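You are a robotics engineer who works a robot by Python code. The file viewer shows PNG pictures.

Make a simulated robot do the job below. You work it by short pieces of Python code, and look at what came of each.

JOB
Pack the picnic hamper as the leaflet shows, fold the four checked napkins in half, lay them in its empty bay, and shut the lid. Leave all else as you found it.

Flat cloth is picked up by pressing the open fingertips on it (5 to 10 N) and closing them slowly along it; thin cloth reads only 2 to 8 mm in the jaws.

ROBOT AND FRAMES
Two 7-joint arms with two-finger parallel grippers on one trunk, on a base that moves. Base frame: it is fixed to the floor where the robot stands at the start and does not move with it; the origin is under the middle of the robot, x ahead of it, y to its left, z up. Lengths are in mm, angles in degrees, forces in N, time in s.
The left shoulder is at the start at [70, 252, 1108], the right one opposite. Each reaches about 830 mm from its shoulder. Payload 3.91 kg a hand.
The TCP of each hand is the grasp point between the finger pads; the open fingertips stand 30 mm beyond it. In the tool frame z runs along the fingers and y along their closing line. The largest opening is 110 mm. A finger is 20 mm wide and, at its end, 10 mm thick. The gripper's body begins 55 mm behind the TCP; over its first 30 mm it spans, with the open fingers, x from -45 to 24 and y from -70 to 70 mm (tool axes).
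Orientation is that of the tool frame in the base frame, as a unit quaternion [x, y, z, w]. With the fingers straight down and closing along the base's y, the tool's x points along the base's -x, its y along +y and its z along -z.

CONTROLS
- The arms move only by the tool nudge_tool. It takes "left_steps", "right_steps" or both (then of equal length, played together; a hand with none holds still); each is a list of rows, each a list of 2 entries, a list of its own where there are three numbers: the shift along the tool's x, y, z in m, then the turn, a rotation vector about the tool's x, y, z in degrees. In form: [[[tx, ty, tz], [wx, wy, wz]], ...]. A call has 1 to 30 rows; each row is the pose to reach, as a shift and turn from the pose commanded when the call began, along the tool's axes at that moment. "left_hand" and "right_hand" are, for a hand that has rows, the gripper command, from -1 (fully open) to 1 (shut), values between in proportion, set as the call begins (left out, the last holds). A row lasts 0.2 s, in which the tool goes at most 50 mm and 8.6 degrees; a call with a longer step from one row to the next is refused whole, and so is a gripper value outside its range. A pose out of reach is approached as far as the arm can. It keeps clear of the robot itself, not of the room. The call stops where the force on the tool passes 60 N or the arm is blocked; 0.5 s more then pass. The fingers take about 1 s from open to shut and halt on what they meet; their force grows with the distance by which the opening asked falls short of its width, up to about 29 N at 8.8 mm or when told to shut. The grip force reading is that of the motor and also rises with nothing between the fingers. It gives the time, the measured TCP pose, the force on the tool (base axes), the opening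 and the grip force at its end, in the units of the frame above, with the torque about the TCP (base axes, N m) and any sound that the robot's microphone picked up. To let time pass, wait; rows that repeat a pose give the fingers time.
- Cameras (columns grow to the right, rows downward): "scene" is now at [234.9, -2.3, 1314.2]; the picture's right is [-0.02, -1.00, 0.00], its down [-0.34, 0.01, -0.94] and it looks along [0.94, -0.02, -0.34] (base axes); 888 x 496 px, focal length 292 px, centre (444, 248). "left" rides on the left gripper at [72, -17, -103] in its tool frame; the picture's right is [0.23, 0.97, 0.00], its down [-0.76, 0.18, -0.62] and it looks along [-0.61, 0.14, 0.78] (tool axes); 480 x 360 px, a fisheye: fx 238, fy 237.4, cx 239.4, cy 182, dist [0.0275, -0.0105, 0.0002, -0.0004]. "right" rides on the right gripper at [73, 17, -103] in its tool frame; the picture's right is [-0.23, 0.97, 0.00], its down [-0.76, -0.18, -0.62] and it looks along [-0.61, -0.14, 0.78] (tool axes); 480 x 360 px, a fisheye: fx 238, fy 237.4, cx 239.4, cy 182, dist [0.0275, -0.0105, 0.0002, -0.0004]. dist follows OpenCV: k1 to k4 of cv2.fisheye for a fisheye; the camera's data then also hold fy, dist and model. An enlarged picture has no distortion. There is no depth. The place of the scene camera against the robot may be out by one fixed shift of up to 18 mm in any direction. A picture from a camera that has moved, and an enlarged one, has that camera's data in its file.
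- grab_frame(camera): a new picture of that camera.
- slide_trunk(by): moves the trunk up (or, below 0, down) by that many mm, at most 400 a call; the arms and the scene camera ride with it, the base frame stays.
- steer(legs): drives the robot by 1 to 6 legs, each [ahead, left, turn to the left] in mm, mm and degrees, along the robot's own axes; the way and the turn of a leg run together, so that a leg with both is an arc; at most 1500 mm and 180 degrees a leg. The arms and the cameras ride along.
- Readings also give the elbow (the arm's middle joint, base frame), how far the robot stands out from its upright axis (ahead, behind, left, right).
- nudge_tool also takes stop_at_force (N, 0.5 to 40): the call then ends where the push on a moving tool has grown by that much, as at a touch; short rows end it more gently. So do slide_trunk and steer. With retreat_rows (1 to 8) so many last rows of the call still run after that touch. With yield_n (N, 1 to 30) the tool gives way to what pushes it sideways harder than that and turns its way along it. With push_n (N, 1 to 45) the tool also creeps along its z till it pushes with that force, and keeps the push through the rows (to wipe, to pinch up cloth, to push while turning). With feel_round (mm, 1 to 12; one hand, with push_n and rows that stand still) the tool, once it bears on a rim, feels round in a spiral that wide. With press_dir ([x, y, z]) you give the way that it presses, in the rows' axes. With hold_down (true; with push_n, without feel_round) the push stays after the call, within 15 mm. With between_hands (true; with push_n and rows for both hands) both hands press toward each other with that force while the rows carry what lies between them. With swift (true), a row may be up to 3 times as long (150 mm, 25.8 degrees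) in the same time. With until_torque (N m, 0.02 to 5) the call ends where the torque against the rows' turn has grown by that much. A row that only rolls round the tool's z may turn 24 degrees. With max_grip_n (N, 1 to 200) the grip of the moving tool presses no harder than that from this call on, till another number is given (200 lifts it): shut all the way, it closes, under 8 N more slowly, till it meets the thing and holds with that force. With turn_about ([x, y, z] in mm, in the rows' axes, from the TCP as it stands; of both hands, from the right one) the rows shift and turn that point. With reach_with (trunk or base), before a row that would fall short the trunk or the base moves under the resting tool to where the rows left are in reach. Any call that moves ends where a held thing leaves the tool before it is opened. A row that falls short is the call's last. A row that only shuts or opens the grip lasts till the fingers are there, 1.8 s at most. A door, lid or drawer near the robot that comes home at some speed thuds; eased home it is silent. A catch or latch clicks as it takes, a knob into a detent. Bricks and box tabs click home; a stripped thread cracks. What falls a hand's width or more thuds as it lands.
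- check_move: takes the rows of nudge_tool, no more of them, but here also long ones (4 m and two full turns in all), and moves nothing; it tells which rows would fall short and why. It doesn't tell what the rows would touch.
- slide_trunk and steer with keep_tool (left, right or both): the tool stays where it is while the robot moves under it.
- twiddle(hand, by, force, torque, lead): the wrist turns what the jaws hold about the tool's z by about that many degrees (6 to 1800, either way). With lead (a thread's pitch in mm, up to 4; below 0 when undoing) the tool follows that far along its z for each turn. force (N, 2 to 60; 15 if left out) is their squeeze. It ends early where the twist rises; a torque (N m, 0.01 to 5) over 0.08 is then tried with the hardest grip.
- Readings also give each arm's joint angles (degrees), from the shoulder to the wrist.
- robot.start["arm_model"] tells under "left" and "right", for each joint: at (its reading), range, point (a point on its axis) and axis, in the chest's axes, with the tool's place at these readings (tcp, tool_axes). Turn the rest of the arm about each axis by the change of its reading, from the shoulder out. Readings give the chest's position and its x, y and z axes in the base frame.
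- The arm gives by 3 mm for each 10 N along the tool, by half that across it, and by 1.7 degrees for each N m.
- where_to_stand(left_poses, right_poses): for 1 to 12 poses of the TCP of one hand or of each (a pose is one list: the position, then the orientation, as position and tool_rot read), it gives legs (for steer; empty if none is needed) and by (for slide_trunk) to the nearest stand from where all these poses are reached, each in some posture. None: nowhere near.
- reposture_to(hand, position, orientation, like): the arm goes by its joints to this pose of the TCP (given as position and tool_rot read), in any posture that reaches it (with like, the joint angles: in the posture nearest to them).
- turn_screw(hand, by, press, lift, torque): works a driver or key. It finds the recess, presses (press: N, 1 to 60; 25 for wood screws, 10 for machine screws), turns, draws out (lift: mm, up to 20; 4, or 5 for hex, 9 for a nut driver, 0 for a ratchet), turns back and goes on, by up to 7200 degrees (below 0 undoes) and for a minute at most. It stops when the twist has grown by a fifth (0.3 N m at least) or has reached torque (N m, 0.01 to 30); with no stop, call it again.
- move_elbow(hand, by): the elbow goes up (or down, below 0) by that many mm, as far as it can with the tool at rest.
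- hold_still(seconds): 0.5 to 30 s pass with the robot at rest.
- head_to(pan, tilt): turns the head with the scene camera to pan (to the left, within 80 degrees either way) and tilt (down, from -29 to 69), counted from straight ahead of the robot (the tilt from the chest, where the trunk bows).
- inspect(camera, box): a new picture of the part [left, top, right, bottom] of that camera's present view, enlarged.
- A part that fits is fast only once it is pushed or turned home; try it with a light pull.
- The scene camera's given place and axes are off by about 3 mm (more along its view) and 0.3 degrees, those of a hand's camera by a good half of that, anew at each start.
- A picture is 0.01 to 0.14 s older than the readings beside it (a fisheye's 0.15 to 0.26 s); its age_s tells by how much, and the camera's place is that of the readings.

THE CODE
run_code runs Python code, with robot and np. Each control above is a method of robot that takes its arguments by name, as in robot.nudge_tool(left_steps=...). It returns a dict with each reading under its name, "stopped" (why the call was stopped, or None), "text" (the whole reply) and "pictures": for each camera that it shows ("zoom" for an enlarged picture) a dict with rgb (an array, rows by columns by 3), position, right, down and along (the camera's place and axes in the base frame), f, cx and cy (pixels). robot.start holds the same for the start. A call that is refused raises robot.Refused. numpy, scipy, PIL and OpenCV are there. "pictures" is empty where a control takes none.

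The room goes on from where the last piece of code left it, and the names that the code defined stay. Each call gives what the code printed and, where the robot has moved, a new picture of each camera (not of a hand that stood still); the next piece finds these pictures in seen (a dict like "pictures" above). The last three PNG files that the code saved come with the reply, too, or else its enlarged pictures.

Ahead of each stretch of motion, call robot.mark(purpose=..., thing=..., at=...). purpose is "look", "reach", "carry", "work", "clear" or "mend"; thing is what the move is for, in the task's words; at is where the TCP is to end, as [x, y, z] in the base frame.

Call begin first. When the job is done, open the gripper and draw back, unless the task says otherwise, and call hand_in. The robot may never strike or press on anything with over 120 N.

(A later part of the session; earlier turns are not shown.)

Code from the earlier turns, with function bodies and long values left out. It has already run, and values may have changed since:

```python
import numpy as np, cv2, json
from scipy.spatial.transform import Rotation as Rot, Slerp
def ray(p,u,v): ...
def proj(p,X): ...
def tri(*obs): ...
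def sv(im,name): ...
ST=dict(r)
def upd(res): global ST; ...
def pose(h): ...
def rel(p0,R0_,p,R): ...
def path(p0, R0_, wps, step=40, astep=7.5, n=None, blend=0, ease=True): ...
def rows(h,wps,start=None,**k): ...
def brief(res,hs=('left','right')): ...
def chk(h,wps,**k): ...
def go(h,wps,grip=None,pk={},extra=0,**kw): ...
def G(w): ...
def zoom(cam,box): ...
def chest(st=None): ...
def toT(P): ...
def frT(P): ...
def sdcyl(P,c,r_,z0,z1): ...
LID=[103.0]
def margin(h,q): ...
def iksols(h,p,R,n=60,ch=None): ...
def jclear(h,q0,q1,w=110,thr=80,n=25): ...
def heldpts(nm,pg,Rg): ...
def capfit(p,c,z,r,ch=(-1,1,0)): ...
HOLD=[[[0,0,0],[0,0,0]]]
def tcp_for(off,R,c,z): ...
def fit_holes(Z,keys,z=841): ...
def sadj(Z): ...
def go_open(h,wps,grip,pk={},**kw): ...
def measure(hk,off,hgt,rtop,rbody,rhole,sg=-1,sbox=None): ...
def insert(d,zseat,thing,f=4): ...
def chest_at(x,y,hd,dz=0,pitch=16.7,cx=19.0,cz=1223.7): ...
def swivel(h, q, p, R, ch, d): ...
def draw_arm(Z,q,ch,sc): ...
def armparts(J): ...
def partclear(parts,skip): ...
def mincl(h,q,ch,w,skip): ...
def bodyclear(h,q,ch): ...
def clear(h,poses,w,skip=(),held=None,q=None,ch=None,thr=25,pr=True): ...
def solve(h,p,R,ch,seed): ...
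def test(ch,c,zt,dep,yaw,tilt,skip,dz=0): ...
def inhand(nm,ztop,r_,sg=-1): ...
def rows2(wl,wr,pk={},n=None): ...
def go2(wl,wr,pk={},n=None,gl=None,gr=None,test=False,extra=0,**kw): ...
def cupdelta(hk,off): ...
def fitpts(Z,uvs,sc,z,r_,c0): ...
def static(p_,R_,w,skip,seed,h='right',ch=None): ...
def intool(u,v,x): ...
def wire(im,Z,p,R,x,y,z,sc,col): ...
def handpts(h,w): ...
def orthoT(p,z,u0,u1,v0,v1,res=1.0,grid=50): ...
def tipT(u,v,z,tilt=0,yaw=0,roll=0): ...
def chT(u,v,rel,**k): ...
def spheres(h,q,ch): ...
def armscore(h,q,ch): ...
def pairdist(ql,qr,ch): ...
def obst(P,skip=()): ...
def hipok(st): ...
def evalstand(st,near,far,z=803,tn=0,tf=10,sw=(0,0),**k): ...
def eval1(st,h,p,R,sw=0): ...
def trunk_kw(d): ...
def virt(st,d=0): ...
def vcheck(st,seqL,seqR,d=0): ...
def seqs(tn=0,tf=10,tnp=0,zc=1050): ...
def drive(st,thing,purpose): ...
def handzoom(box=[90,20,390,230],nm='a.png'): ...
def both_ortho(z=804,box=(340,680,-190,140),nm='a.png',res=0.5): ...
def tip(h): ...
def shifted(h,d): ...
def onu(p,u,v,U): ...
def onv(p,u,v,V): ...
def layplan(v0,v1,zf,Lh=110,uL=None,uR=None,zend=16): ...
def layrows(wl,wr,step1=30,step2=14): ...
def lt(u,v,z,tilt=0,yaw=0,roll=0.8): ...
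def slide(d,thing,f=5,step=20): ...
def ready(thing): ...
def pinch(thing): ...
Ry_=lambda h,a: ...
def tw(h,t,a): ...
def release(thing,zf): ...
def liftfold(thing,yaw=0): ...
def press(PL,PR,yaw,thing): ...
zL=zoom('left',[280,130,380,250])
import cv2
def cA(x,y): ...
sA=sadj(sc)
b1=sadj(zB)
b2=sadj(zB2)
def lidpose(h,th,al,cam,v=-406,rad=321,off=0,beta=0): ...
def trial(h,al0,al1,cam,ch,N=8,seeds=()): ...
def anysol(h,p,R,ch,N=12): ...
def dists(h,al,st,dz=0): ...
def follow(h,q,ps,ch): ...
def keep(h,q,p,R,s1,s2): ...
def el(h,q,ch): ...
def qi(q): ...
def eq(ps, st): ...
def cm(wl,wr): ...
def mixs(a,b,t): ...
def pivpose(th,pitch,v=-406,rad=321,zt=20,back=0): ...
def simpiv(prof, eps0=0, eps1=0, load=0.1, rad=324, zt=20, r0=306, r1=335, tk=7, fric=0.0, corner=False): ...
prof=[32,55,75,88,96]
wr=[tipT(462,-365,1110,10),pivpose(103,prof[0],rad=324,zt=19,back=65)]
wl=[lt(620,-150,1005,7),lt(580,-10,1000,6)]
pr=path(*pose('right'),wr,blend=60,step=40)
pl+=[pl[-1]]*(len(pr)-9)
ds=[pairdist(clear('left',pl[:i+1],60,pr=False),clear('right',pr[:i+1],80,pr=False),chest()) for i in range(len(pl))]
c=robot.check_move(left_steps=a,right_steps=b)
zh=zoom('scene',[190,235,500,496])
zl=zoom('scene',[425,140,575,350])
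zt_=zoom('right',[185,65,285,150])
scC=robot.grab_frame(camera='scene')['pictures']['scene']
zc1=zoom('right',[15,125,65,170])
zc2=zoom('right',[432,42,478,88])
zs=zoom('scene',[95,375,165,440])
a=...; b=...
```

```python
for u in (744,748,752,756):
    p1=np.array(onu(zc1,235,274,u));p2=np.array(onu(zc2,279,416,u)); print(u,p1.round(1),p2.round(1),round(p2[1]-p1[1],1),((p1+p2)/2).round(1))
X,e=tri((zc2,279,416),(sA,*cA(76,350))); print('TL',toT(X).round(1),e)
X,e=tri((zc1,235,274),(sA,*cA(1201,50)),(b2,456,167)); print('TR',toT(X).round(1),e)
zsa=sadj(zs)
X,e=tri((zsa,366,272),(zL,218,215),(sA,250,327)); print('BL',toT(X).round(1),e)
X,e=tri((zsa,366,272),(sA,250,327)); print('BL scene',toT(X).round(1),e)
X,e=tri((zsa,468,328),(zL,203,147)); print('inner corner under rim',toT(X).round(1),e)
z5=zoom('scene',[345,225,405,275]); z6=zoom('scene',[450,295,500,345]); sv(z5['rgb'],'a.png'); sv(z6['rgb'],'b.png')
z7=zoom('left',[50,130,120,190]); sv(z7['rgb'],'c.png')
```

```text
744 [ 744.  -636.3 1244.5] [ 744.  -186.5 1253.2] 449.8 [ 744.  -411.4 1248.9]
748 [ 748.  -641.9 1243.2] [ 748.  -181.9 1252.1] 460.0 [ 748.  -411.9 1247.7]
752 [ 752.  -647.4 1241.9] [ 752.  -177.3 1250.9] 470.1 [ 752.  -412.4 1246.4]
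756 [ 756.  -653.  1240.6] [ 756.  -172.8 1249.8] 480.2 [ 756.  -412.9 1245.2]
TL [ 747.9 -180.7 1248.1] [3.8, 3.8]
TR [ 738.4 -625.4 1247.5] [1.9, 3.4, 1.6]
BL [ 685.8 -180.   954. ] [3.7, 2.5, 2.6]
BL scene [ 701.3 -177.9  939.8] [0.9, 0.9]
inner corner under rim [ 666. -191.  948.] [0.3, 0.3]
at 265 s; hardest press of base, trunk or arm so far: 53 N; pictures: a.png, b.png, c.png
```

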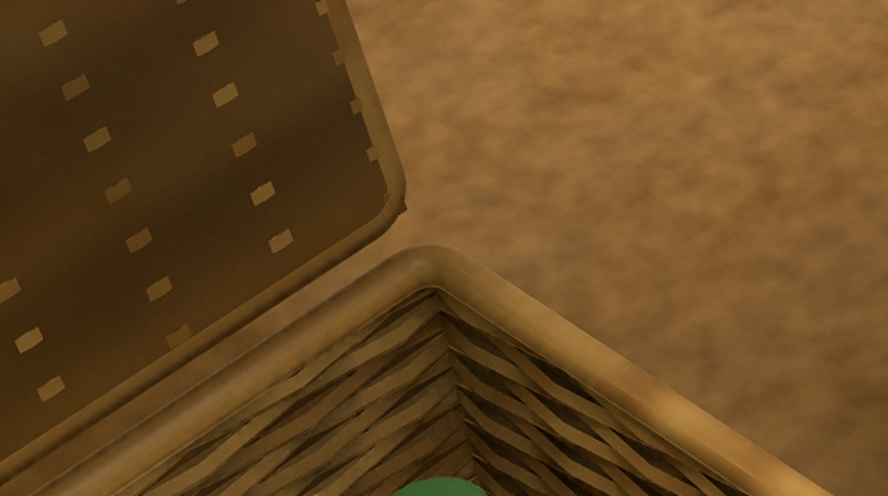

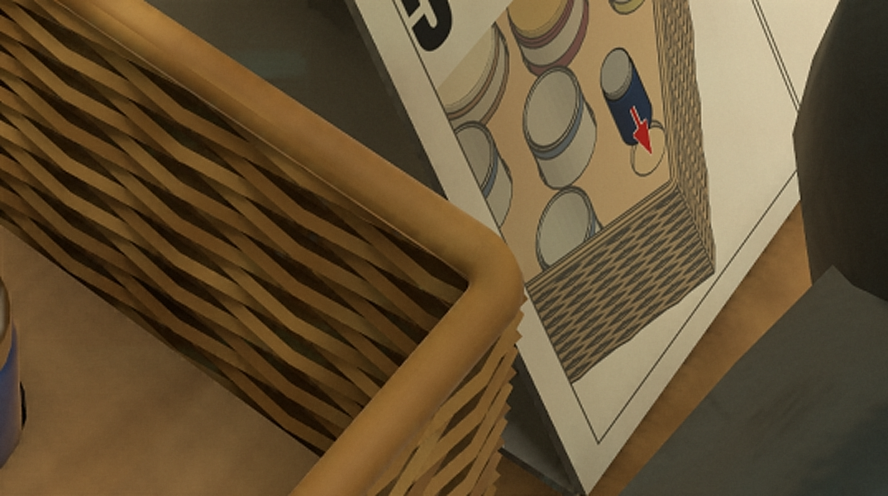

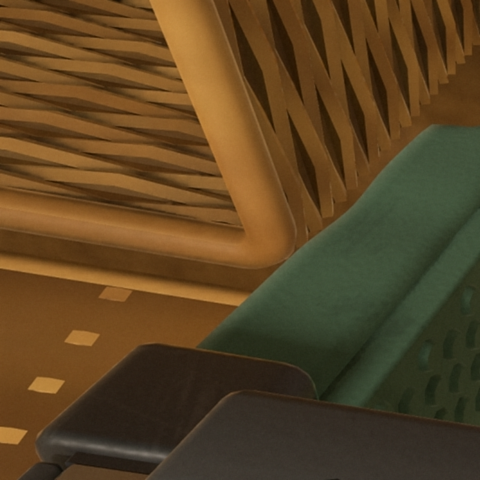

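```python
HU,HZ=688.,946.
def piv(u,v,z,pitch,zt=19):
    R=tipT(0,0,0,90-pitch,-0.7)[1]; return frT([u,v,z])-R.apply([0,0,zt]),R
w=[piv(758.5,-410,1270,28)]
c=chk('right',w,step=22)
robot.mark(purpose="reach",thing="hamper lid, by its tab",at=[float(x) for x in w[0][0]])
res=go('right',w,grip=G(68),pk=dict(step=22))
zt2=zoom('right',[170,85,310,190]); sv(zt2['rgb'],'a.png')
zs2=zoom('scene',[80,75,230,175]); sv(zs2['rgb'],'b.png')
```

```text
4 rows: every row is in reach
t=265.8 stopped=None
 right p=[773.8, -343.3, 1278.3] q=[-0.034, 0.858, 0.019, 0.512] F=[1.1, 1.5, 3.2] T=[-0.11, 0.45, -0.19] open=68.0 gf=0.1
   j=[133.5, 27.0, -100.5, 94.2, -124.8, 67.2, -104.0] elbow=[466.0, -630.1, 1354.1] 
   right joints allow a turn about the tool's z of: [310.0, -90.0] | hardest press of base, trunk or arm so far: 53 N
at 266 s; hardest press of base, trunk or arm so far: 53 N; pictures: scene, right, a.png, b.png
```

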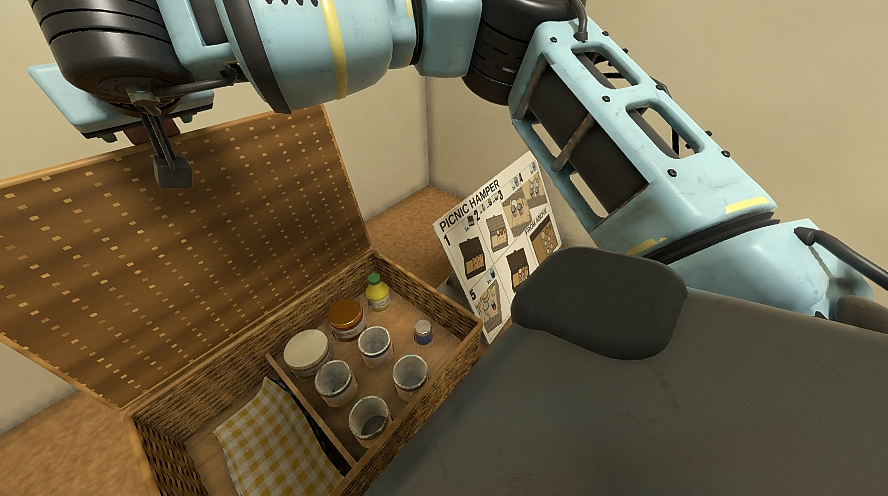

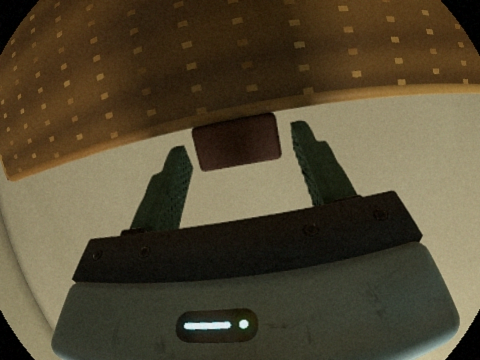

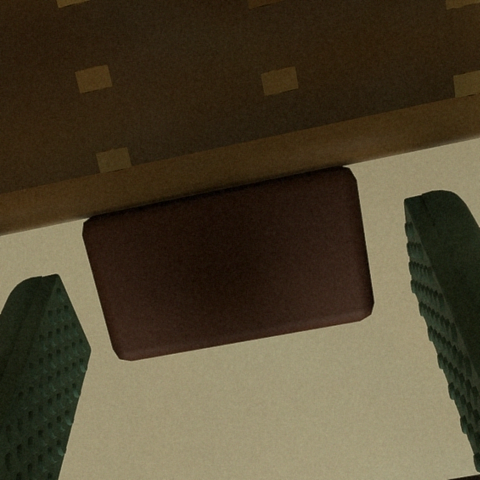

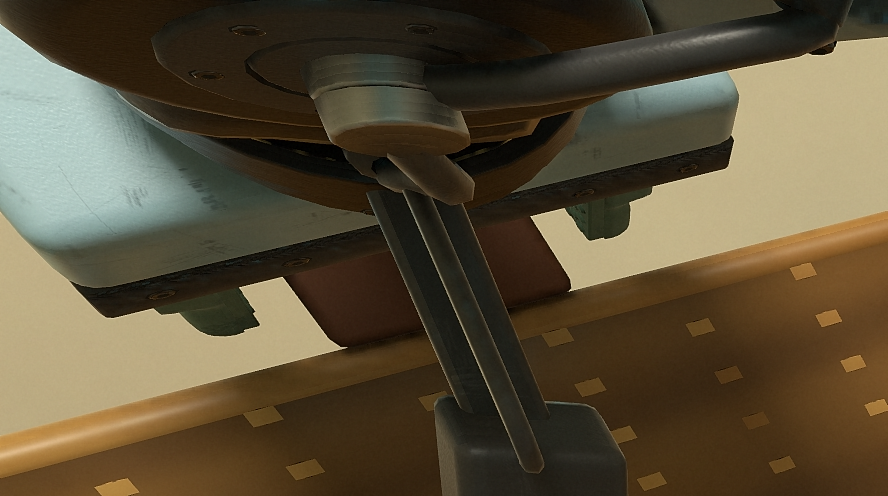

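```python
p,R=pose('right')
pairs={'base-':((81,226),(84,222)),'base+':((356,164),(352,168)),'tip-':((112,376),(117,357)),'tip+':((381,324),(372,317))}
for k,(a_,b_) in pairs.items():
    X,e=tri((zt_,*a_),(zt2,*b_)); print(k,toT(X).round(1),e,'tool',R.inv().apply(X-p).round(1))
for u in (750,754,758,762):
    P={k:np.array(onu(zt2,*v[1],u)) for k,v in pairs.items()}; P0={k:np.array(onu(zt_,*v[0],u)) for k,v in pairs.items()}
    print(u,'width now',round(P['base+'][1]-P['base-'][1],1),round(P['tip+'][1]-P['tip-'][1],1),'before',round(P0['base+'][1]-P0['base-'][1],1),round(P0['tip+'][1]-P0['tip-'][1],1),'z',[round(P[k][2],1) for k in P],'v',round(np.mean([P[k][1] for k in P]),1))
# draw finger model
im=zt2['rgb'].copy()
for s in(1,-1):
    for x,z in((10,30),(-10,30),(10,10),(-10,10),(0,19)):
        uv=proj(zt2,p+R.apply([x,s*34,z])); uv=np.ravel(uv); cv2.circle(im,(int(uv[0]),int(uv[1])),2,(255,255,0),-1)
sv(cv2.resize(np.clip(im*1.8,0,255).astype(np.uint8),None,fx=2,fy=2),'a.png')
```

```text
base- [ 760.6 -436.6 1249.3] [0.1, 0.1] tool [ 16.1 -26.9  31.4]
base+ [ 759.1 -384.8 1250.4] [0.1, 0.1] tool [16.  24.8 29. ]
tip- [ 765.1 -437.6 1276.6] [0.1, 0.1] tool [-10.  -28.   22.3]
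tip+ [ 762.6 -385.5 1278.1] [0.0, 0.0] tool [-10.1  24.1  18.9]
750 width now 48.3 47.0 before 48.7 48.1 z [np.float64(1250.3), np.float64(1251.2), np.float64(1275.3), np.float64(1276.9)] v -409.4
754 width now 49.7 48.4 before 49.8 49.2 z [np.float64(1249.9), np.float64(1250.9), np.float64(1275.7), np.float64(1277.3)] v -409.9
758 width now 51.1 49.8 before 50.8 50.2 z [np.float64(1249.5), np.float64(1250.5), np.float64(1276.0), np.float64(1277.7)] v -410.5
762 width now 52.6 51.2 before 51.9 51.3 z [np.float64(1249.1), np.float64(1250.1), np.float64(1276.4), np.float64(1278.1)] v -411.0
at 266 s; hardest press of base, trunk or arm so far: 53 N; pictures: a.png
```

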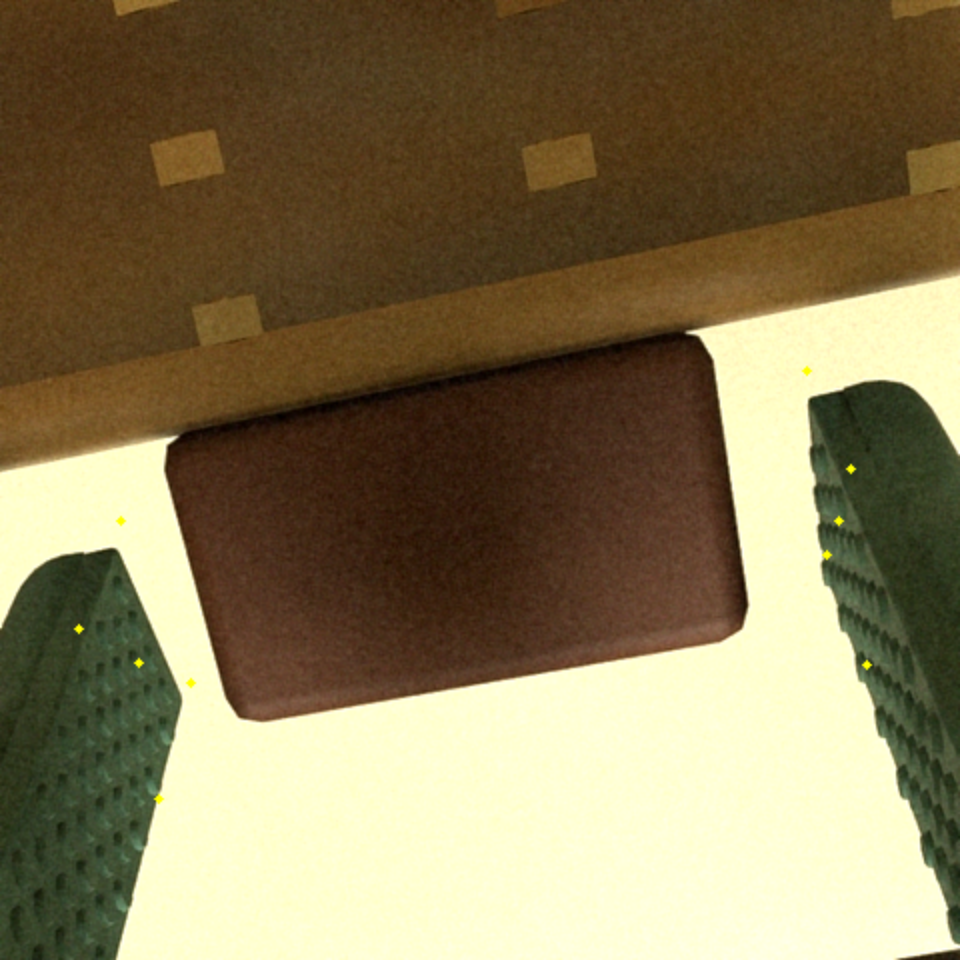

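```python
w=[piv(762.5,-410.5,1269,28,zt=18)]
rw=rows('right',w,step=22); rw+=[rw[-1]]
robot.mark(purpose="reach",thing="hamper lid, by its tab",at=[float(x) for x in w[0][0]])
res=upd(robot.nudge_tool(right_steps=rw)); brief(res,('right',))
F0=np.array(res['right_wrist_force']); T0=np.array(res['right_wrist_torque'])
res=upd(robot.nudge_tool(right_steps=HOLD*2,right_hand=1,max_grip_n=20)); brief(res,('right',))
zt3=zoom('right',[170,85,310,190]); sv(np.clip(zt3['rgb']*1.6,0,255).astype(np.uint8),'a.png')
```

```text
t=266.3 stopped=None
 right p=[780.1, -343.2, 1277.2] q=[-0.032, 0.857, 0.021, 0.515] F=[1.6, 1.1, 3.3] T=[-0.08, 0.48, -0.13] open=68.0 gf=0.0
   j=[133.0, 26.8, -100.5, 93.1, -125.4, 66.3, -104.1] elbow=[467.9, -629.0, 1351.1] 
   right joints allow a turn about the tool's z of: [310.0, -90.0] | hardest press of base, trunk or arm so far: 53 N
t=267.4 stopped=None
 right p=[779.3, -342.4, 1277.5] q=[-0.03, 0.857, 0.02, 0.515] F=[0.4, 3.3, 3.2] T=[-0.07, 0.48, -0.14] open=49.9 gf=19.6
   j=[133.0, 26.5, -100.5, 93.1, -125.5, 66.7, -103.7] elbow=[468.1, -627.9, 1351.1] 
   right joints allow a turn about the tool's z of: [310.0, -90.0] | hardest press of base, trunk or arm so far: 53 N
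at 267 s; hardest press of base, trunk or arm so far: 53 N; pictures: scene, right, a.png
```

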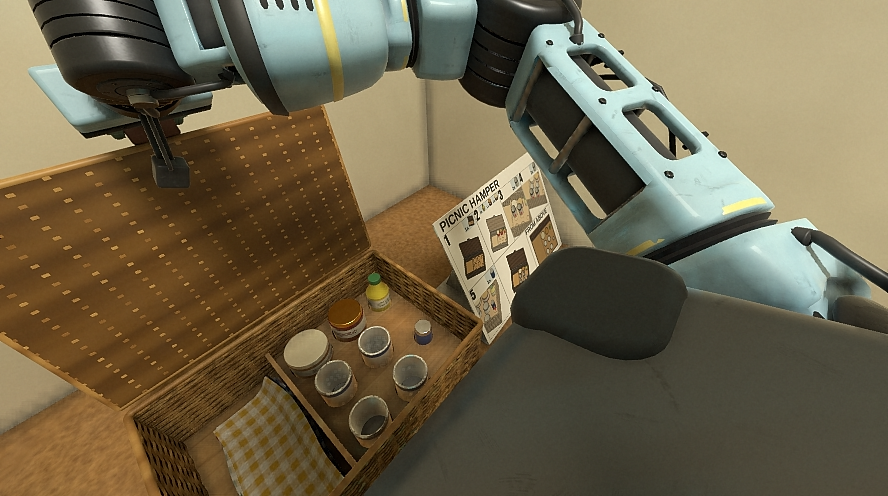

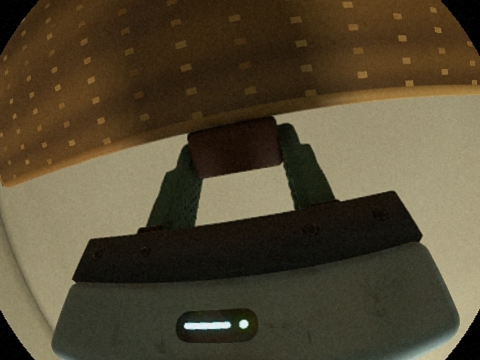

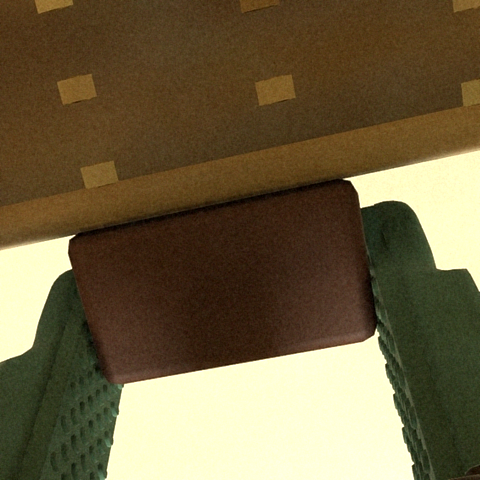

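```python
prof=[28,52,73,88,96]
ARC=dict(dr=0.,dv=0.)
def arc(th):
    rho=329+2.5*th/103+ARC['dr']; t=np.radians(th); u=HU-rho*np.cos(t); z=HZ+rho*np.sin(t)
    return piv(u,-409.7+6*(762.5-u)/403+ARC['dv'],z,np.interp(-th,[-103,-80,-55,-30,0],prof),zt=18)
print(arc(103)[0].round(1),pose('right')[0])
ths=103-np.cumsum([1.2,2.6,3.8,4.4,4.5,4.5,4.5,4.5,4.2,3.4,2.2,1.2]); print(ths)
rw=[rel(*pose('right'),*arc(t)) for t in ths]
c=robot.check_move(right_steps=rw); print(c['text'])
if 'every row' in c['text']:
    robot.mark(purpose="work",thing="hamper lid, shut it",at=[float(x) for x in arc(0.9)[0]])
    res=upd(robot.nudge_tool(right_steps=rw)); brief(res,('right',)); print(res['text'][-300:]); print(arc(ths[-1])[0].round(1))
    zt4=zoom('right',[170,85,310,190]); sv(np.clip(zt4['rgb']*1.6,0,255).astype(np.uint8),'a.png')
```

```text
[ 779.5 -342.9 1277.5] [ 779.3 -342.4 1277.5]
[101.8  99.2  95.4  91.   86.5  82.   77.5  73.   68.8  65.4  63.2  62. ]
every row is in reach
t=270.3 stopped=None
 right p=[560.9, -360.2, 1255.1] q=[-0.037, 0.979, 0.012, 0.202] F=[4.4, 2.2, -7.1] T=[0.29, 0.13, -0.05] open=49.7 gf=17.7
   j=[140.7, 33.9, -90.5, 113.9, -79.1, 90.4, -101.2] elbow=[429.9, -668.1, 1385.0] 
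   right joints allow a turn about the tool's z of: [280.0, -70.0] | hardest press of base, trunk or arm so far: 53 N
41.0]
robot x, y, heading: [134.8, -271.8, 2.7]
stands out: [500.0, 280.0, 590.0, 470.0]
chest position: [149.7, -268.4, 1225.6]
chest axes: [[0.9582, 0.0466, -0.2823], [-0.0486, 0.9988, -0.0001], [0.282, 0.0138, 0.9593]]
head pan, tilt: [-48.0, 42.0]
hardest press of base, trunk or arm so far: 53 N
[ 559.2 -358.8 1254.4]
at 270 s; hardest press of base, trunk or arm so far: 53 N; pictures: scene, right, a.png
```

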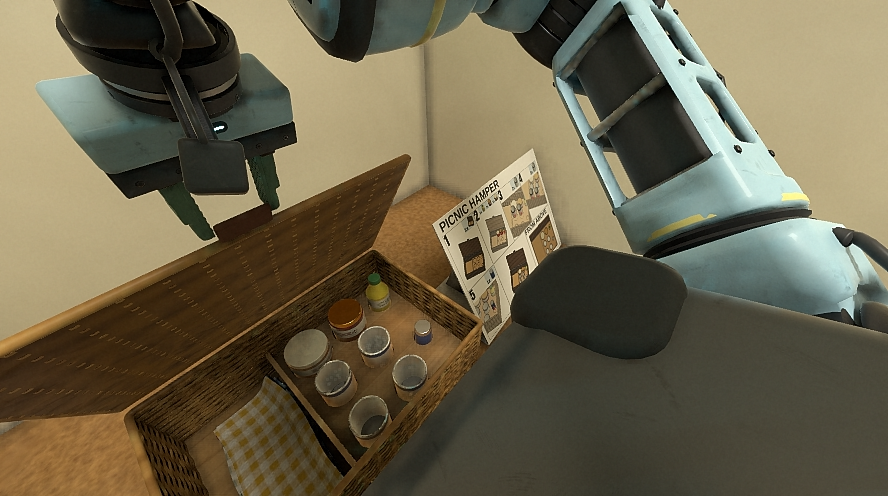

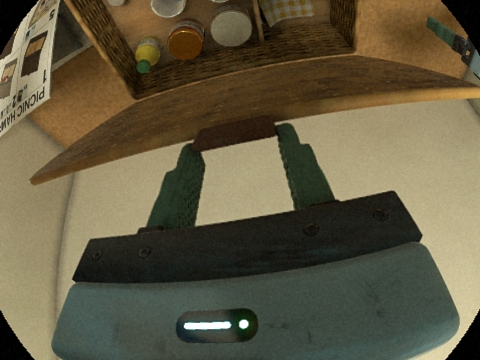

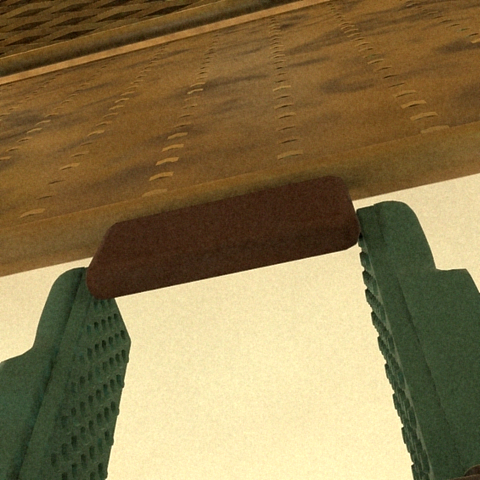

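```python
zt5=zoom('right',[180,128,222,168]); zt6=zoom('right',[258,108,300,148]); 
sv(np.clip(np.hstack([zt5['rgb'],zt6['rgb']])*1.7,0,255).astype(np.uint8),'a.png')
zs3=zoom('scene',[165,170,295,260]); sv(np.clip(zs3['rgb']*1.7,0,255).astype(np.uint8),'b.png')
zc3=zoom('right',[15,155,65,200]); sv(zc3['rgb'],'c.png')
def ontool(Z,x,y,yy,ps=None):
    p,R=ps or pose('right'); o,d=ray(Z,x,y); o=R.inv().apply(o-p); d=R.inv().apply(d); return (o+d*(yy-o[1])/d[1]).round(1)
print(ontool(zt4,88,280,-25.5),ontool(zt4,100,298,-24),ontool(zt4,358,235,25.5),ontool(zt4,352,247,24),ontool(zt4,345,178,25),ontool(zt4,108,228,-25))
print('finger corners',ontool(zt4,86,268,-25),ontool(zt4,130,342,-25),ontool(zt4,358,208,25))
```

```text
[ 11.3 -25.5  17.1] [  8.2 -24.   15.2] [-6.  25.5 45.6] [-10.4  24.   48.8] [ 3.7 25.  54. ] [ 10.6 -25.   39.4]
finger corners [ 13.7 -25.   17.1] [ -8.8 -25.   25.3] [10.1 25.  25.3]
at 270 s; hardest press of base, trunk or arm so far: 53 N; pictures: a.png, b.png, c.png
```

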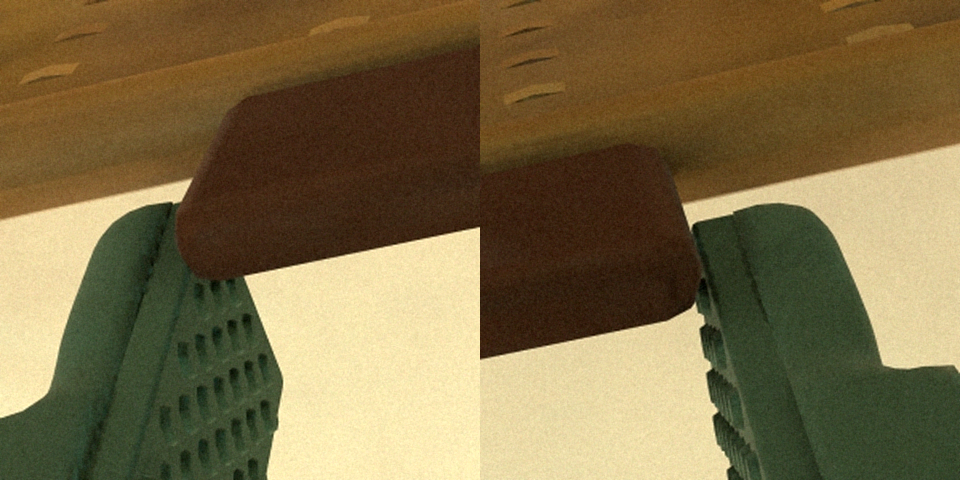

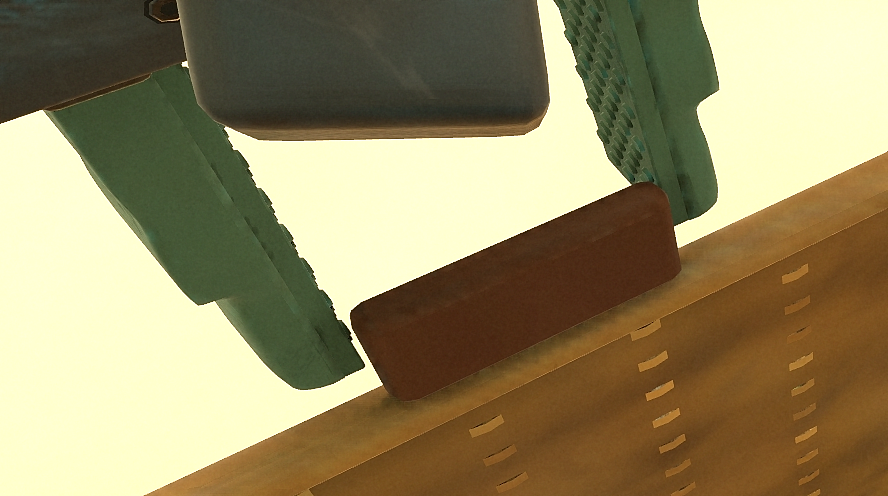

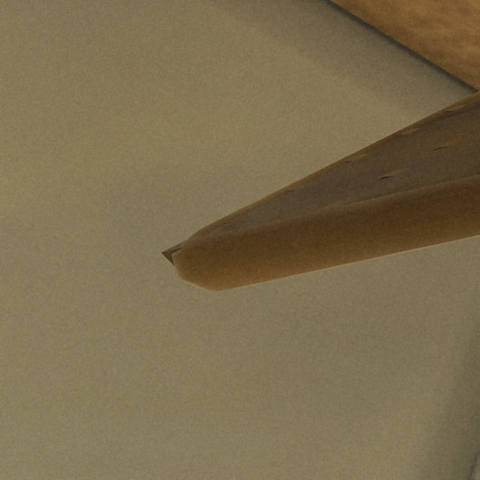

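```python
p,R=pose('right')
def toolray(Z,x,y,ps):
    p,R=ps; o,d=ray(Z,x,y); return R.inv().apply(o-p),R.inv().apply(d)
def bywidth(Za,a,Zb,b,W,ps):
    o,d1=toolray(Za,*a,ps); _,d2=toolray(Zb,*b,ps)
    # both points at the same distance in the xz-plane
    n1=np.hypot(d1[0],d1[2]);n2=np.hypot(d2[0],d2[2]); s=W/(d2[1]/n2-d1[1]/n1)
    return (o+d1/n1*s).round(1),(o+d2/n2*s).round(1)
ps_now=pose('right'); ps_g=(np.array([779.3,-342.4,1277.5]),Rot.from_quat([-0.03,0.857,0.02,0.515]))
for W in (50,52):
    print('W',W)
    print(' gripped, open lid: tip',bywidth(zt3,(102,368),zt3,(376,325),W,ps_g),'base',bywidth(zt3,(68,247),zt3,(358,192),W,ps_g))
    print(' now: tip',bywidth(zt5,(176,225),zt6,(702-480,275),W,ps_now),'base',bywidth(zt5,(228,112),zt6,(670-480,160),W,ps_now))
print('pad corners',[bywidth(zt5,(178,203),zt6,(693-480,228),W,ps_now) for W in (49.7,51,52.5)])
print('back edge of tip',[ (lambda o,d:[(o+d*(z-o[2])/d[2]).round(1) for z in (15,20,25)])(*toolray(zt4,230,272,ps_now))])
# scene view, relative to the fingers
zsa=sadj(zs3)
for nm,(x,y) in dict(padL=(364,368),padR=(675,225),tabtipL=(351,318),tabtipR=(655,184),tabbaseL=(395,399),tabbaseR=(681,270)).items():
    o,d=toolray(zsa,x,y,ps_now); print(nm,[(o+d*(z-o[2])/d[2]).round(1).tolist() for z in (15,28,42)])
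```

```text
W 50
 gripped, open lid: tip (array([ -1.9, -26.3,   7.2]), array([-3.4, 23.7,  6.2])) base (array([ 19.8, -25.7,  13.6]), array([18.5, 24.3, 13. ]))
 now: tip (array([ 11.9, -25.7,  17.4]), array([10.1, 24.3, 16.4])) base (array([  9.8, -25.5,  40.6]), array([ 8.8, 24.5, 40.1]))
W 52
 gripped, open lid: tip (array([ -4.9, -28.1,  11.6]), array([-6.4, 23.9, 10.6])) base (array([ 17.7, -27.4,  18.3]), array([16.4, 24.6, 17.7]))
 now: tip (array([  9.5, -27.4,  22.2]), array([ 7.6, 24.6, 21.2])) base (array([  7.3, -27.1,  46.4]), array([ 6.2, 24.9, 45.9]))
pad corners [(array([ 12.9, -25.4,  18.9]), array([12.7, 24.3, 18.8])), (array([ 11.4, -26.5,  22.1]), array([11.2, 24.5, 22. ])), (array([  9.6, -27.8,  25.8]), array([ 9.3, 24.7, 25.7]))]
back edge of tip [[array([ 8.1,  0.5, 15. ]), array([ 5.4, -0.2, 20. ]), array([ 2.7, -0.9, 25. ])]]
padL [[19.4, 28.6, 15.0], [9.8, 27.6, 28.0], [-0.5, 26.5, 42.0]]
padR [[18.1, -20.6, 15.0], [8.5, -24.1, 28.0], [-1.9, -28.0, 42.0]]
tabtipL [[10.1, 25.7, 15.0], [0.0, 24.5, 28.0], [-10.8, 23.3, 42.0]]
tabtipR [[8.9, -22.6, 15.0], [-1.2, -26.3, 28.0], [-12.1, -30.2, 42.0]]
tabbaseL [[26.7, 27.9, 15.0], [17.5, 26.9, 28.0], [7.6, 25.8, 42.0]]
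tabbaseR [[26.8, -16.5, 15.0], [17.6, -19.8, 28.0], [7.7, -23.4, 42.0]]
at 270 s; hardest press of base, trunk or arm so far: 53 N; pictures: none, as the robot has not moved
```

```python
scD=robot.grab_frame(camera='scene')['pictures']['scene']
z5b=zoom('scene',[345,225,405,275]); z8=zoom('scene',[380,135,440,185]); zsb=zoom('scene',[95,375,165,440])
sv(np.vstack([np.hstack([z5['rgb'],z5b['rgb']]),np.hstack([zs['rgb'],zsb['rgb']])]),'a.png'); sv(z8['rgb'],'b.png')
print(scC['position'],scD['position'],scC['along'],scD['along'])
for nm,box in dict(hamper=(240,290,480,470),leaflet=(445,170,555,300)).items():
    a_=cv2.cvtColor(scC['rgb'],cv2.COLOR_RGB2GRAY)[box[1]:box[3],box[0]:box[2]].astype(np.float32); b_=cv2.cvtColor(scD['rgb'],cv2.COLOR_RGB2GRAY)[box[1]:box[3],box[0]:box[2]].astype(np.float32)
    print(nm,cv2.phaseCorrelate(a_,b_))
```

```text
[ 265.5 -335.  1393.6] [ 264.7 -334.9 1395.3] [ 0.5236 -0.5272 -0.6693] [ 0.5232 -0.5273 -0.6695]
hamper ((-0.02582830705989636, -0.11621673649501929), 0.7957283941904704)
leaflet ((-0.29142901105193175, 0.7676763548444256), 0.9286311818346565)
at 270 s; hardest press of base, trunk or arm so far: 53 N; pictures: a.png, b.png
```

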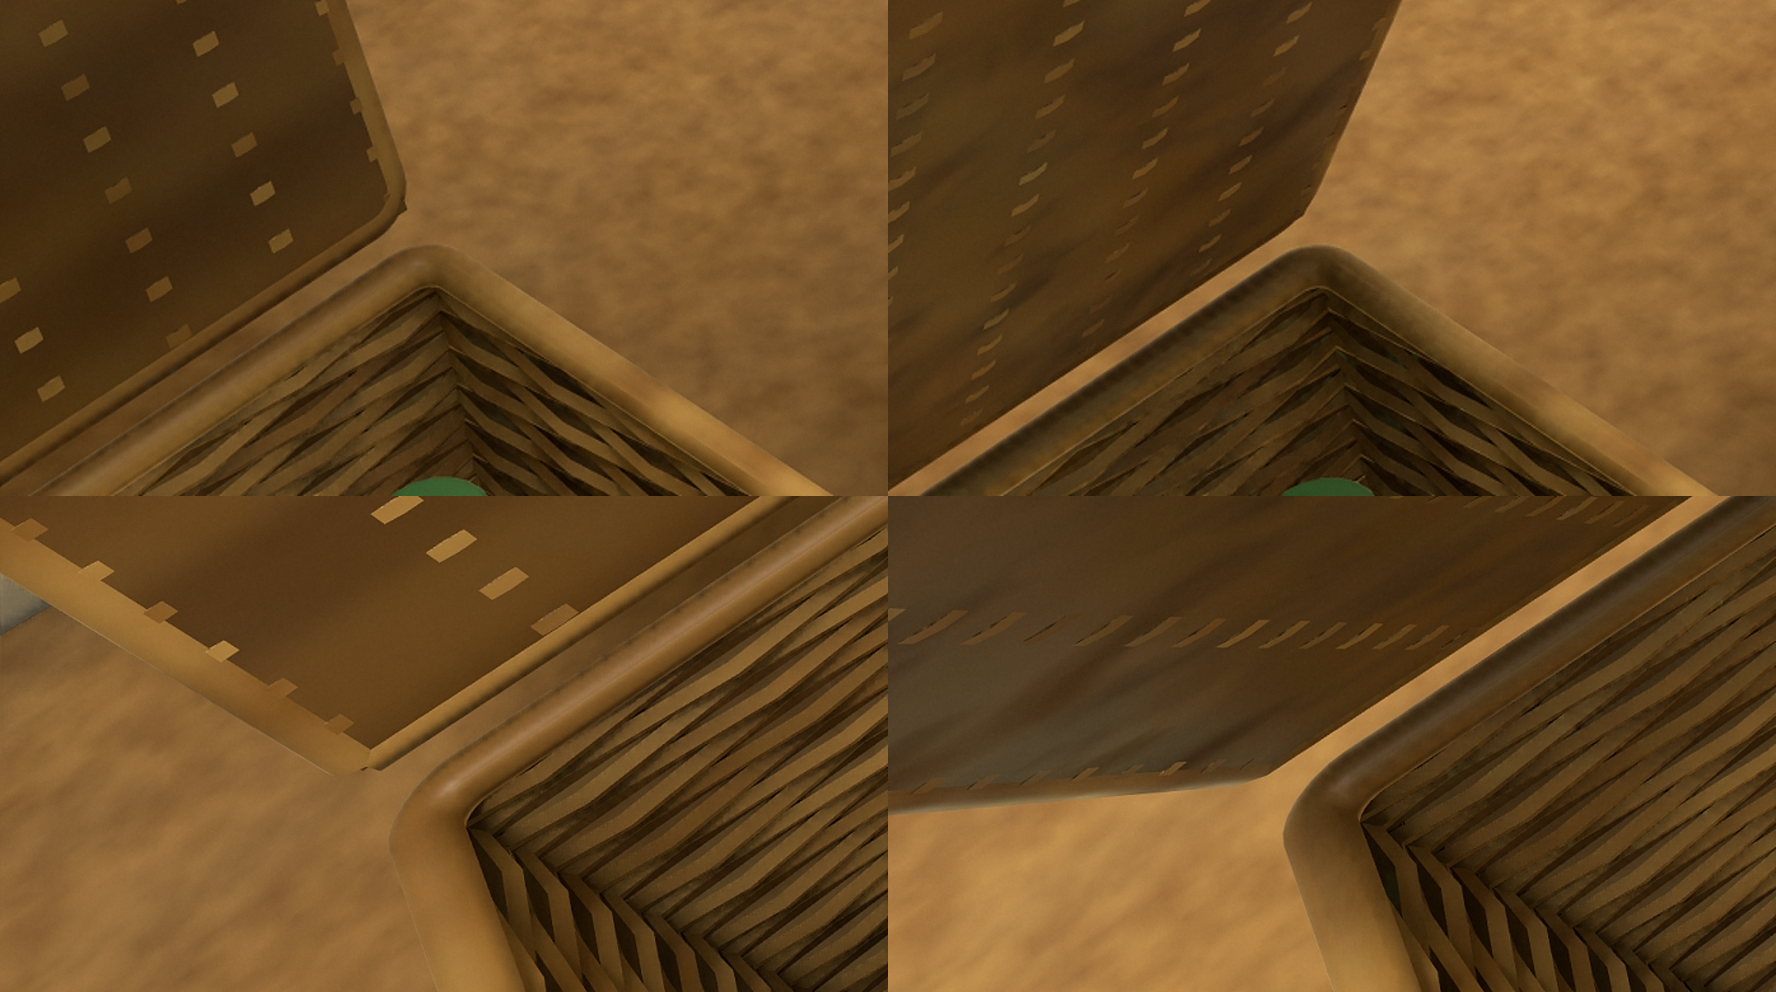

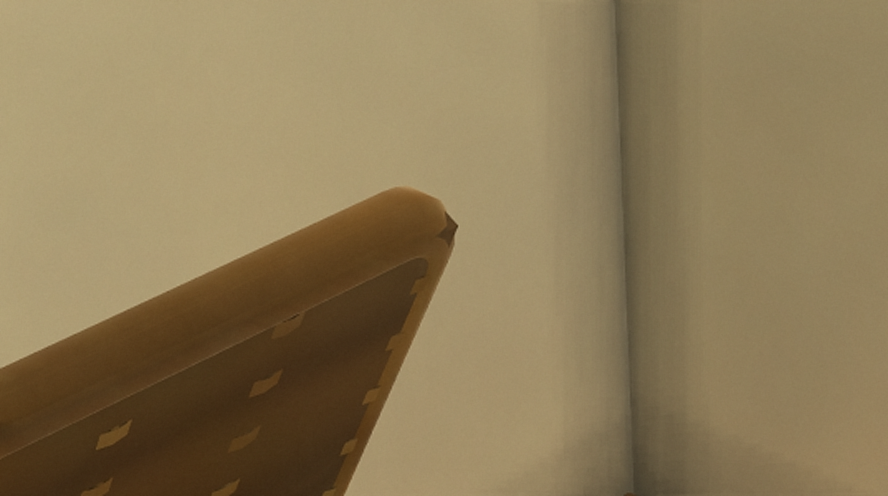

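```python
for vv in (-632,-636,-640):
    A0=np.array(onv(b2,456,167,vv)); A1=np.array(onv(sadj(z8),457,226,vv+2.6)); B0=np.array(onv(sadj(z5),406,210,vv+0.8)); B1=np.array(onv(sadj(z5b),1305-888,215,vv+0.8))
    Rim=np.array(onv(sadj(z5),436,287,vv+12)); Rf=np.array(onv(sadj(z6),468,284,vv+12+3.5))
    print(vv,'TR open',A0.round(1),'now',A1.round(1),'BR open',B0.round(1),'now',B1.round(1),'len',np.linalg.norm(A0-B0).round(1),np.linalg.norm(A1-B1).round(1),'ang',np.degrees(np.arctan2(A0[2]-B0[2],B0[0]-A0[0])).round(1),np.degrees(np.arctan2(A1[2]-B1[2],B1[0]-A1[0])).round(1),'rim in back',Rim.round(1),'front',Rf.round(1))
Lp=robot.grab_frame(camera='left')['pictures']['left']
zL2=zoom('left',[0,120,130,260]); sv(zL2['rgb'],'a.png')
zR2=zoom('right',[100,0,380,130]); sv(np.clip(zR2['rgb']*1.4,0,255).astype(np.uint8),'b.png')
print(toT(Lp['position']),toT(zR2['position']))
```

```text
-632 TR open [ 747.1 -632.  1244.6] now [ 534.1 -629.4 1209.8] BR open [ 692.6 -631.2  949.1] now [ 687.6 -631.2  951.2] len 300.5 300.8 ang 100.5 59.3 rim in back [ 669.1 -620.   947. ] front [ 387.9 -616.5  952.8]
-636 TR open [ 754.4 -636.  1242.4] now [ 538.4 -633.4 1207.1] BR open [ 699.1 -635.2  942.6] now [ 694.1 -635.2  944.7] len 304.9 305.1 ang 100.4 59.3 rim in back [ 675.6 -624.   940.3] front [ 390.1 -620.5  946. ]
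-640 TR open [ 761.7 -640.  1240.3] now [ 542.6 -637.4 1204.5] BR open [ 705.7 -639.2  936.1] now [ 700.6 -639.2  938.3] len 309.3 309.5 ang 100.4 59.3 rim in back [ 682.  -628.   933.5] front [ 392.3 -624.5  939.2]
[ 495.49337914  -28.59390192 1124.4       ] [ 419.65722369 -390.56174237 1321.5       ]
at 270 s; hardest press of base, trunk or arm so far: 53 N; pictures: a.png, b.png
```

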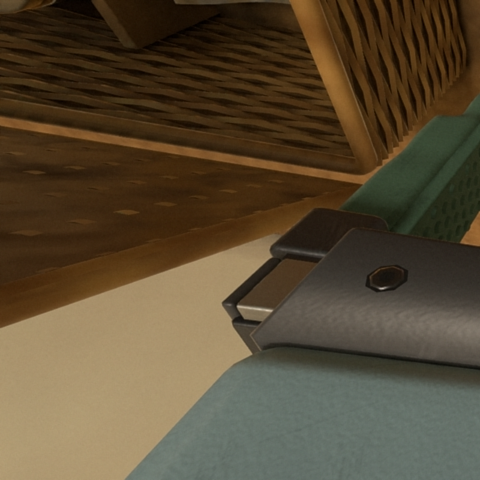

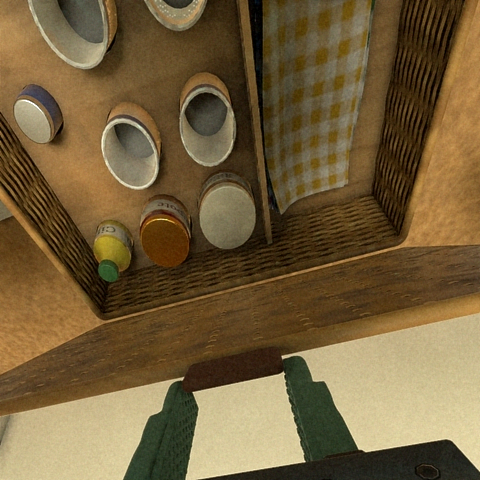

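```python
HL=np.array([696.,0,938.])
def edgepose(th,rad=262,v=-181,al=12,off=10,H=None):
    H=HL if H is None else H
    t=np.radians(th); r=np.array([-np.cos(t),0,np.sin(t)]); n=np.array([np.sin(t),0,np.cos(t)]); a=np.radians(al); V=np.array([0,1.,0])
    z=-np.sin(a)*r-np.cos(a)*V; x=np.cos(a)*r-np.sin(a)*V; y=np.cross(z,x)
    R=Rot.from_matrix(np.stack([frT(x),frT(y),frT(z)],1)); P=H+rad*r+off*n
    return frT(P+[0,v,0]),R
LID[0]=59.3
qr=np.array(ST['right_joint angles'],float)
for al in (0,12,-12):
    w=[edgepose(59.3,v=-105,al=al)]
    pl=path(*pose('left'),w,step=40); q=clear('left',pl,70,thr=50); print('   pd',round(pairdist(q,qr,chest())))
    q=clear('left',[edgepose(59.3,al=al)],60,q=q,thr=30); print('   pd',round(pairdist(q,qr,chest())))
    for t in (40,20,9):
        LID[0]=t; q=clear('left',[edgepose(t,al=al)],16,q=q,thr=30)
    LID[0]=59.3
    print(cm([pl[len(pl)//2],pl[-1]]+[edgepose(t,al=al) for t in (59.3,50,40,30,20,9)],[pose('right')]*3+[arc(t+2) for t in (50,40,30,20,9)]))
```

```text
16 rows; ik err 0.1 margin 20 (6, 0) q [67, 62, -48, 106, -23, 53, -108] elbow [290.0, 275.0, 1123.0] {'fing/lid': (42, 15)}
   pd 254
1 rows; ik err 0.0 margin 35 (4, 0) q [72, 54, -54, 109, -31, 42, -102] elbow [331.0, 248.0, 1111.0] {'fing/lid': (13, 0)}
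   pd 181
1 rows; ik err 0.0 margin 22 (4, 0) q [55, 59, -48, 122, -34, 37, -127] elbow [277.0, 264.0, 1083.0] {'fing/lid': (-5, 0)}
1 rows; ik err 0.0 margin 15 (7, 0) q [35, 58, -42, 124, -38, 37, -157] elbow [226.0, 260.0, 1045.0] {'fing/lid': (-1, 0)}
1 rows; ik err 0.0 margin 2 (7, 0) q [23, 52, -35, 121, -45, 43, -170] elbow [195.0, 238.0, 1006.0] {'fing/lid': (0, 0), 'fing/hL': (19, 0)}
every row is in reach
15 rows; ik err 0.1 margin 20 (6, 0) q [72, 66, -50, 111, -36, 47, -95] elbow [282.0, 285.0, 1146.0] {'fing/lid': (41, 14)}
   pd 255
1 rows; ik err 0.0 margin 30 (4, 0) q [78, 57, -58, 114, -47, 38, -84] elbow [328.0, 259.0, 1138.0] {'fing/lid': (13, 0)}
   pd 182
1 rows; ik err 0.0 margin 15 (4, 0) q [61, 65, -54, 129, -52, 25, -107] elbow [270.0, 280.0, 1115.0] {'fing/lid': (-5, 0)}
1 rows; ik err 0.0 margin 11 (4, 0) q [32, 63, -43, 133, -50, 21, -146] elbow [211.0, 273.0, 1061.0] {'fing/lid': (-1, 0)}
1 rows; ik err 0.0 margin 4 (7, 0) q [18, 56, -35, 128, -50, 26, -168] elbow [174.0, 250.0, 1019.0] {'fing/lid': (0, 0), 'fing/hL': (19, 0)}
every row is in reach
17 rows; ik err 0.2 margin 20 (6, 0) q [64, 57, -47, 100, -13, 60, -117] elbow [303.0, 260.0, 1100.0] {'fing/lid': (41, 16)}
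   pd 256
1 rows; ik err 0.0 margin 41 (4, 0) q [67, 49, -51, 103, -19, 50, -115] elbow [338.0, 230.0, 1085.0] {'fing/lid': (13, 0)}
   pd 182
1 rows; ik err 0.0 margin 30 (4, 0) q [54, 53, -47, 114, -24, 50, -137] elbow [291.0, 245.0, 1061.0] {'fing/lid': (-5, 0)}
1 rows; ik err 0.0 margin 10 (7, 0) q [41, 54, -46, 116, -32, 52, -162] elbow [251.0, 245.0, 1034.0] {'fing/lid': (-1, 0)}
1 rows; ik err 0.0 margin 3 (7, 0) q [28, 47, -35, 113, -45, 59, -169] elbow [219.0, 218.0, 990.0] {'fing/lid': (0, 0), 'fing/hL': (18, 0)}
every row is in reach
at 270 s; hardest press of base, trunk or arm so far: 53 N; pictures: scene
```

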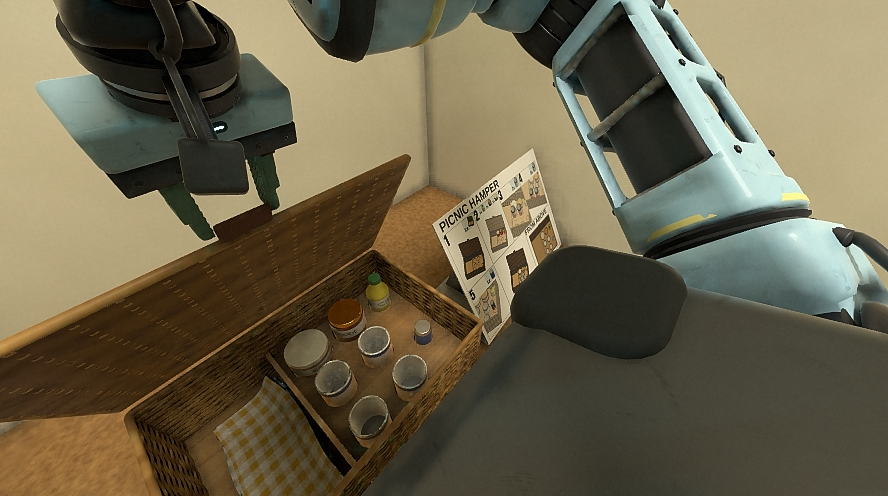

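```python
w=[edgepose(59.3,v=-108,al=10)]
pl=path(*pose('left'),w,step=40,astep=8); q=clear('left',pl,70,thr=60)
c=chk('left',w,step=40,astep=8)
if 'every row' in c['text']:
    robot.mark(purpose="mend",thing="hamper lid, by its side edge, as the tab is slipping",at=[float(x) for x in w[0][0]])
    res=go('left',w,grip=G(56),pk=dict(step=40,astep=8)); brief(res,('right',))
    zL3=zoom('left',[120,30,360,210]); sv(np.clip(zL3['rgb']*1.3,0,255).astype(np.uint8),'a.png'); Lp3=robot.grab_frame(camera='left')['pictures']['left']
```

```text
14 rows; ik err 0.1 margin 20 (6, 0) q [71, 65, -50, 111, -34, 48, -97] elbow [284.0, 283.0, 1141.0] {'fing/lid': (38, 13), 'elbow/walls': (58, 13)}
14 rows: every row is in reach
t=274.2 stopped=None
 left p=[577.4, -58.7, 1168.1] q=[-0.428, 0.625, -0.595, -0.269] F=[0.3, -0.5, -0.6] T=[-0.07, 0.0, -0.06] open=56.0 gf=0.0
   j=[70.1, 65.0, -48.8, 110.9, -34.7, 47.6, -96.6] elbow=[284.1, 282.9, 1138.9] 
   left joints allow a turn about the tool's z of: [100.0, -320.0] | hardest press of base, trunk or arm so far: 53 N
t=274.2 stopped=None
 right p=[561.0, -360.1, 1255.2] q=[-0.037, 0.979, 0.012, 0.201] F=[3.9, 1.0, -5.4] T=[0.34, 0.1, 0.02] open=49.7 gf=17.1
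   j=[141.0, 33.8, -90.3, 113.8, -78.9, 90.6, -101.2] elbow=[429.9, -668.1, 1385.0] 
   left joints allow a turn about the tool's z of: [100.0, -320.0] | hardest press of base, trunk or arm so far: 53 N
at 274 s; hardest press of base, trunk or arm so far: 53 N; pictures: scene, left, a.png
```

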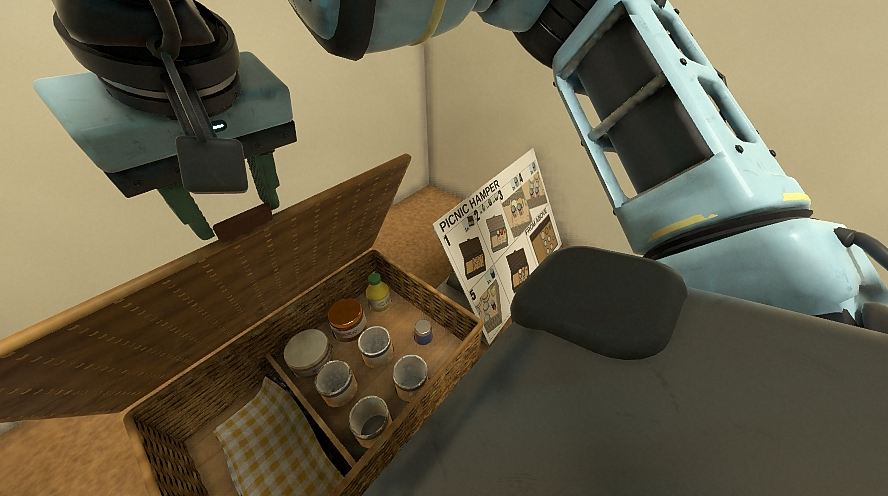

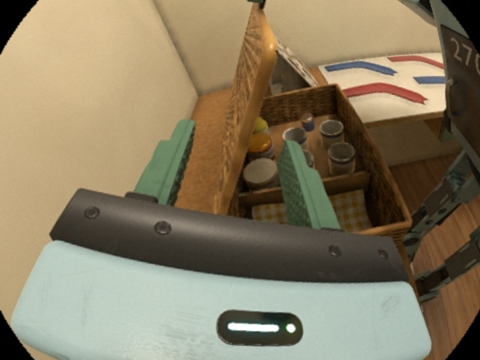

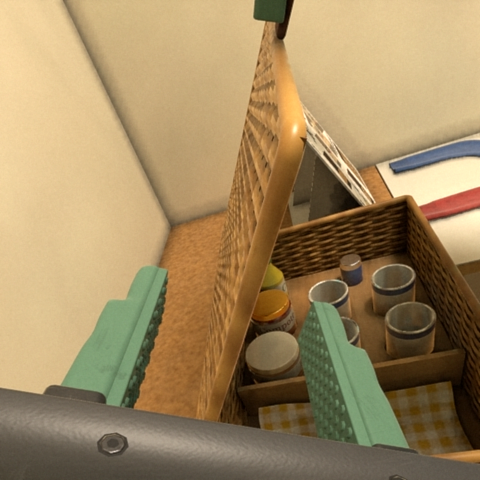

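```python
for nm,(x,y) in dict(cornerIn=(302,139),cornerOut=(280,128),midIn=(262,285),midOut=(243,275),lowIn=(220,421),lowOut=(205,419)).items():
    P=np.array(onv(zL3,x,y,-178)); t=np.radians(59.3); d=P-HL
    print(nm,P.round(1),'rad',round(-d[0]*np.cos(t)+d[2]*np.sin(t),1),'off',round(d[0]*np.sin(t)+d[2]*np.cos(t),1))
zL4=zoom('left',[240,0,280,30]); sv(np.clip(zL4['rgb']*1.6,0,255).astype(np.uint8),'a.png')
zR3=zoom('right',[420,60,480,130]); sv(np.clip(zR3['rgb']*1.3,0,255).astype(np.uint8),'b.png')
```

```text
cornerIn [ 536.5 -178.  1202.6] rad 309.0 off -2.1
cornerOut [ 543.5 -178.  1208.6] rad 310.5 off 7.0
midIn [ 568.3 -178.  1143.4] rad 241.8 off -5.0
midOut [ 575.8 -178.  1151.8] rad 245.2 off 5.8
lowIn [ 631.8 -178.  1032.4] rad 114.0 off -7.0
lowOut [ 642.  -178.  1037.9] rad 113.5 off 4.5
at 274 s; hardest press of base, trunk or arm so far: 53 N; pictures: a.png, b.png
```

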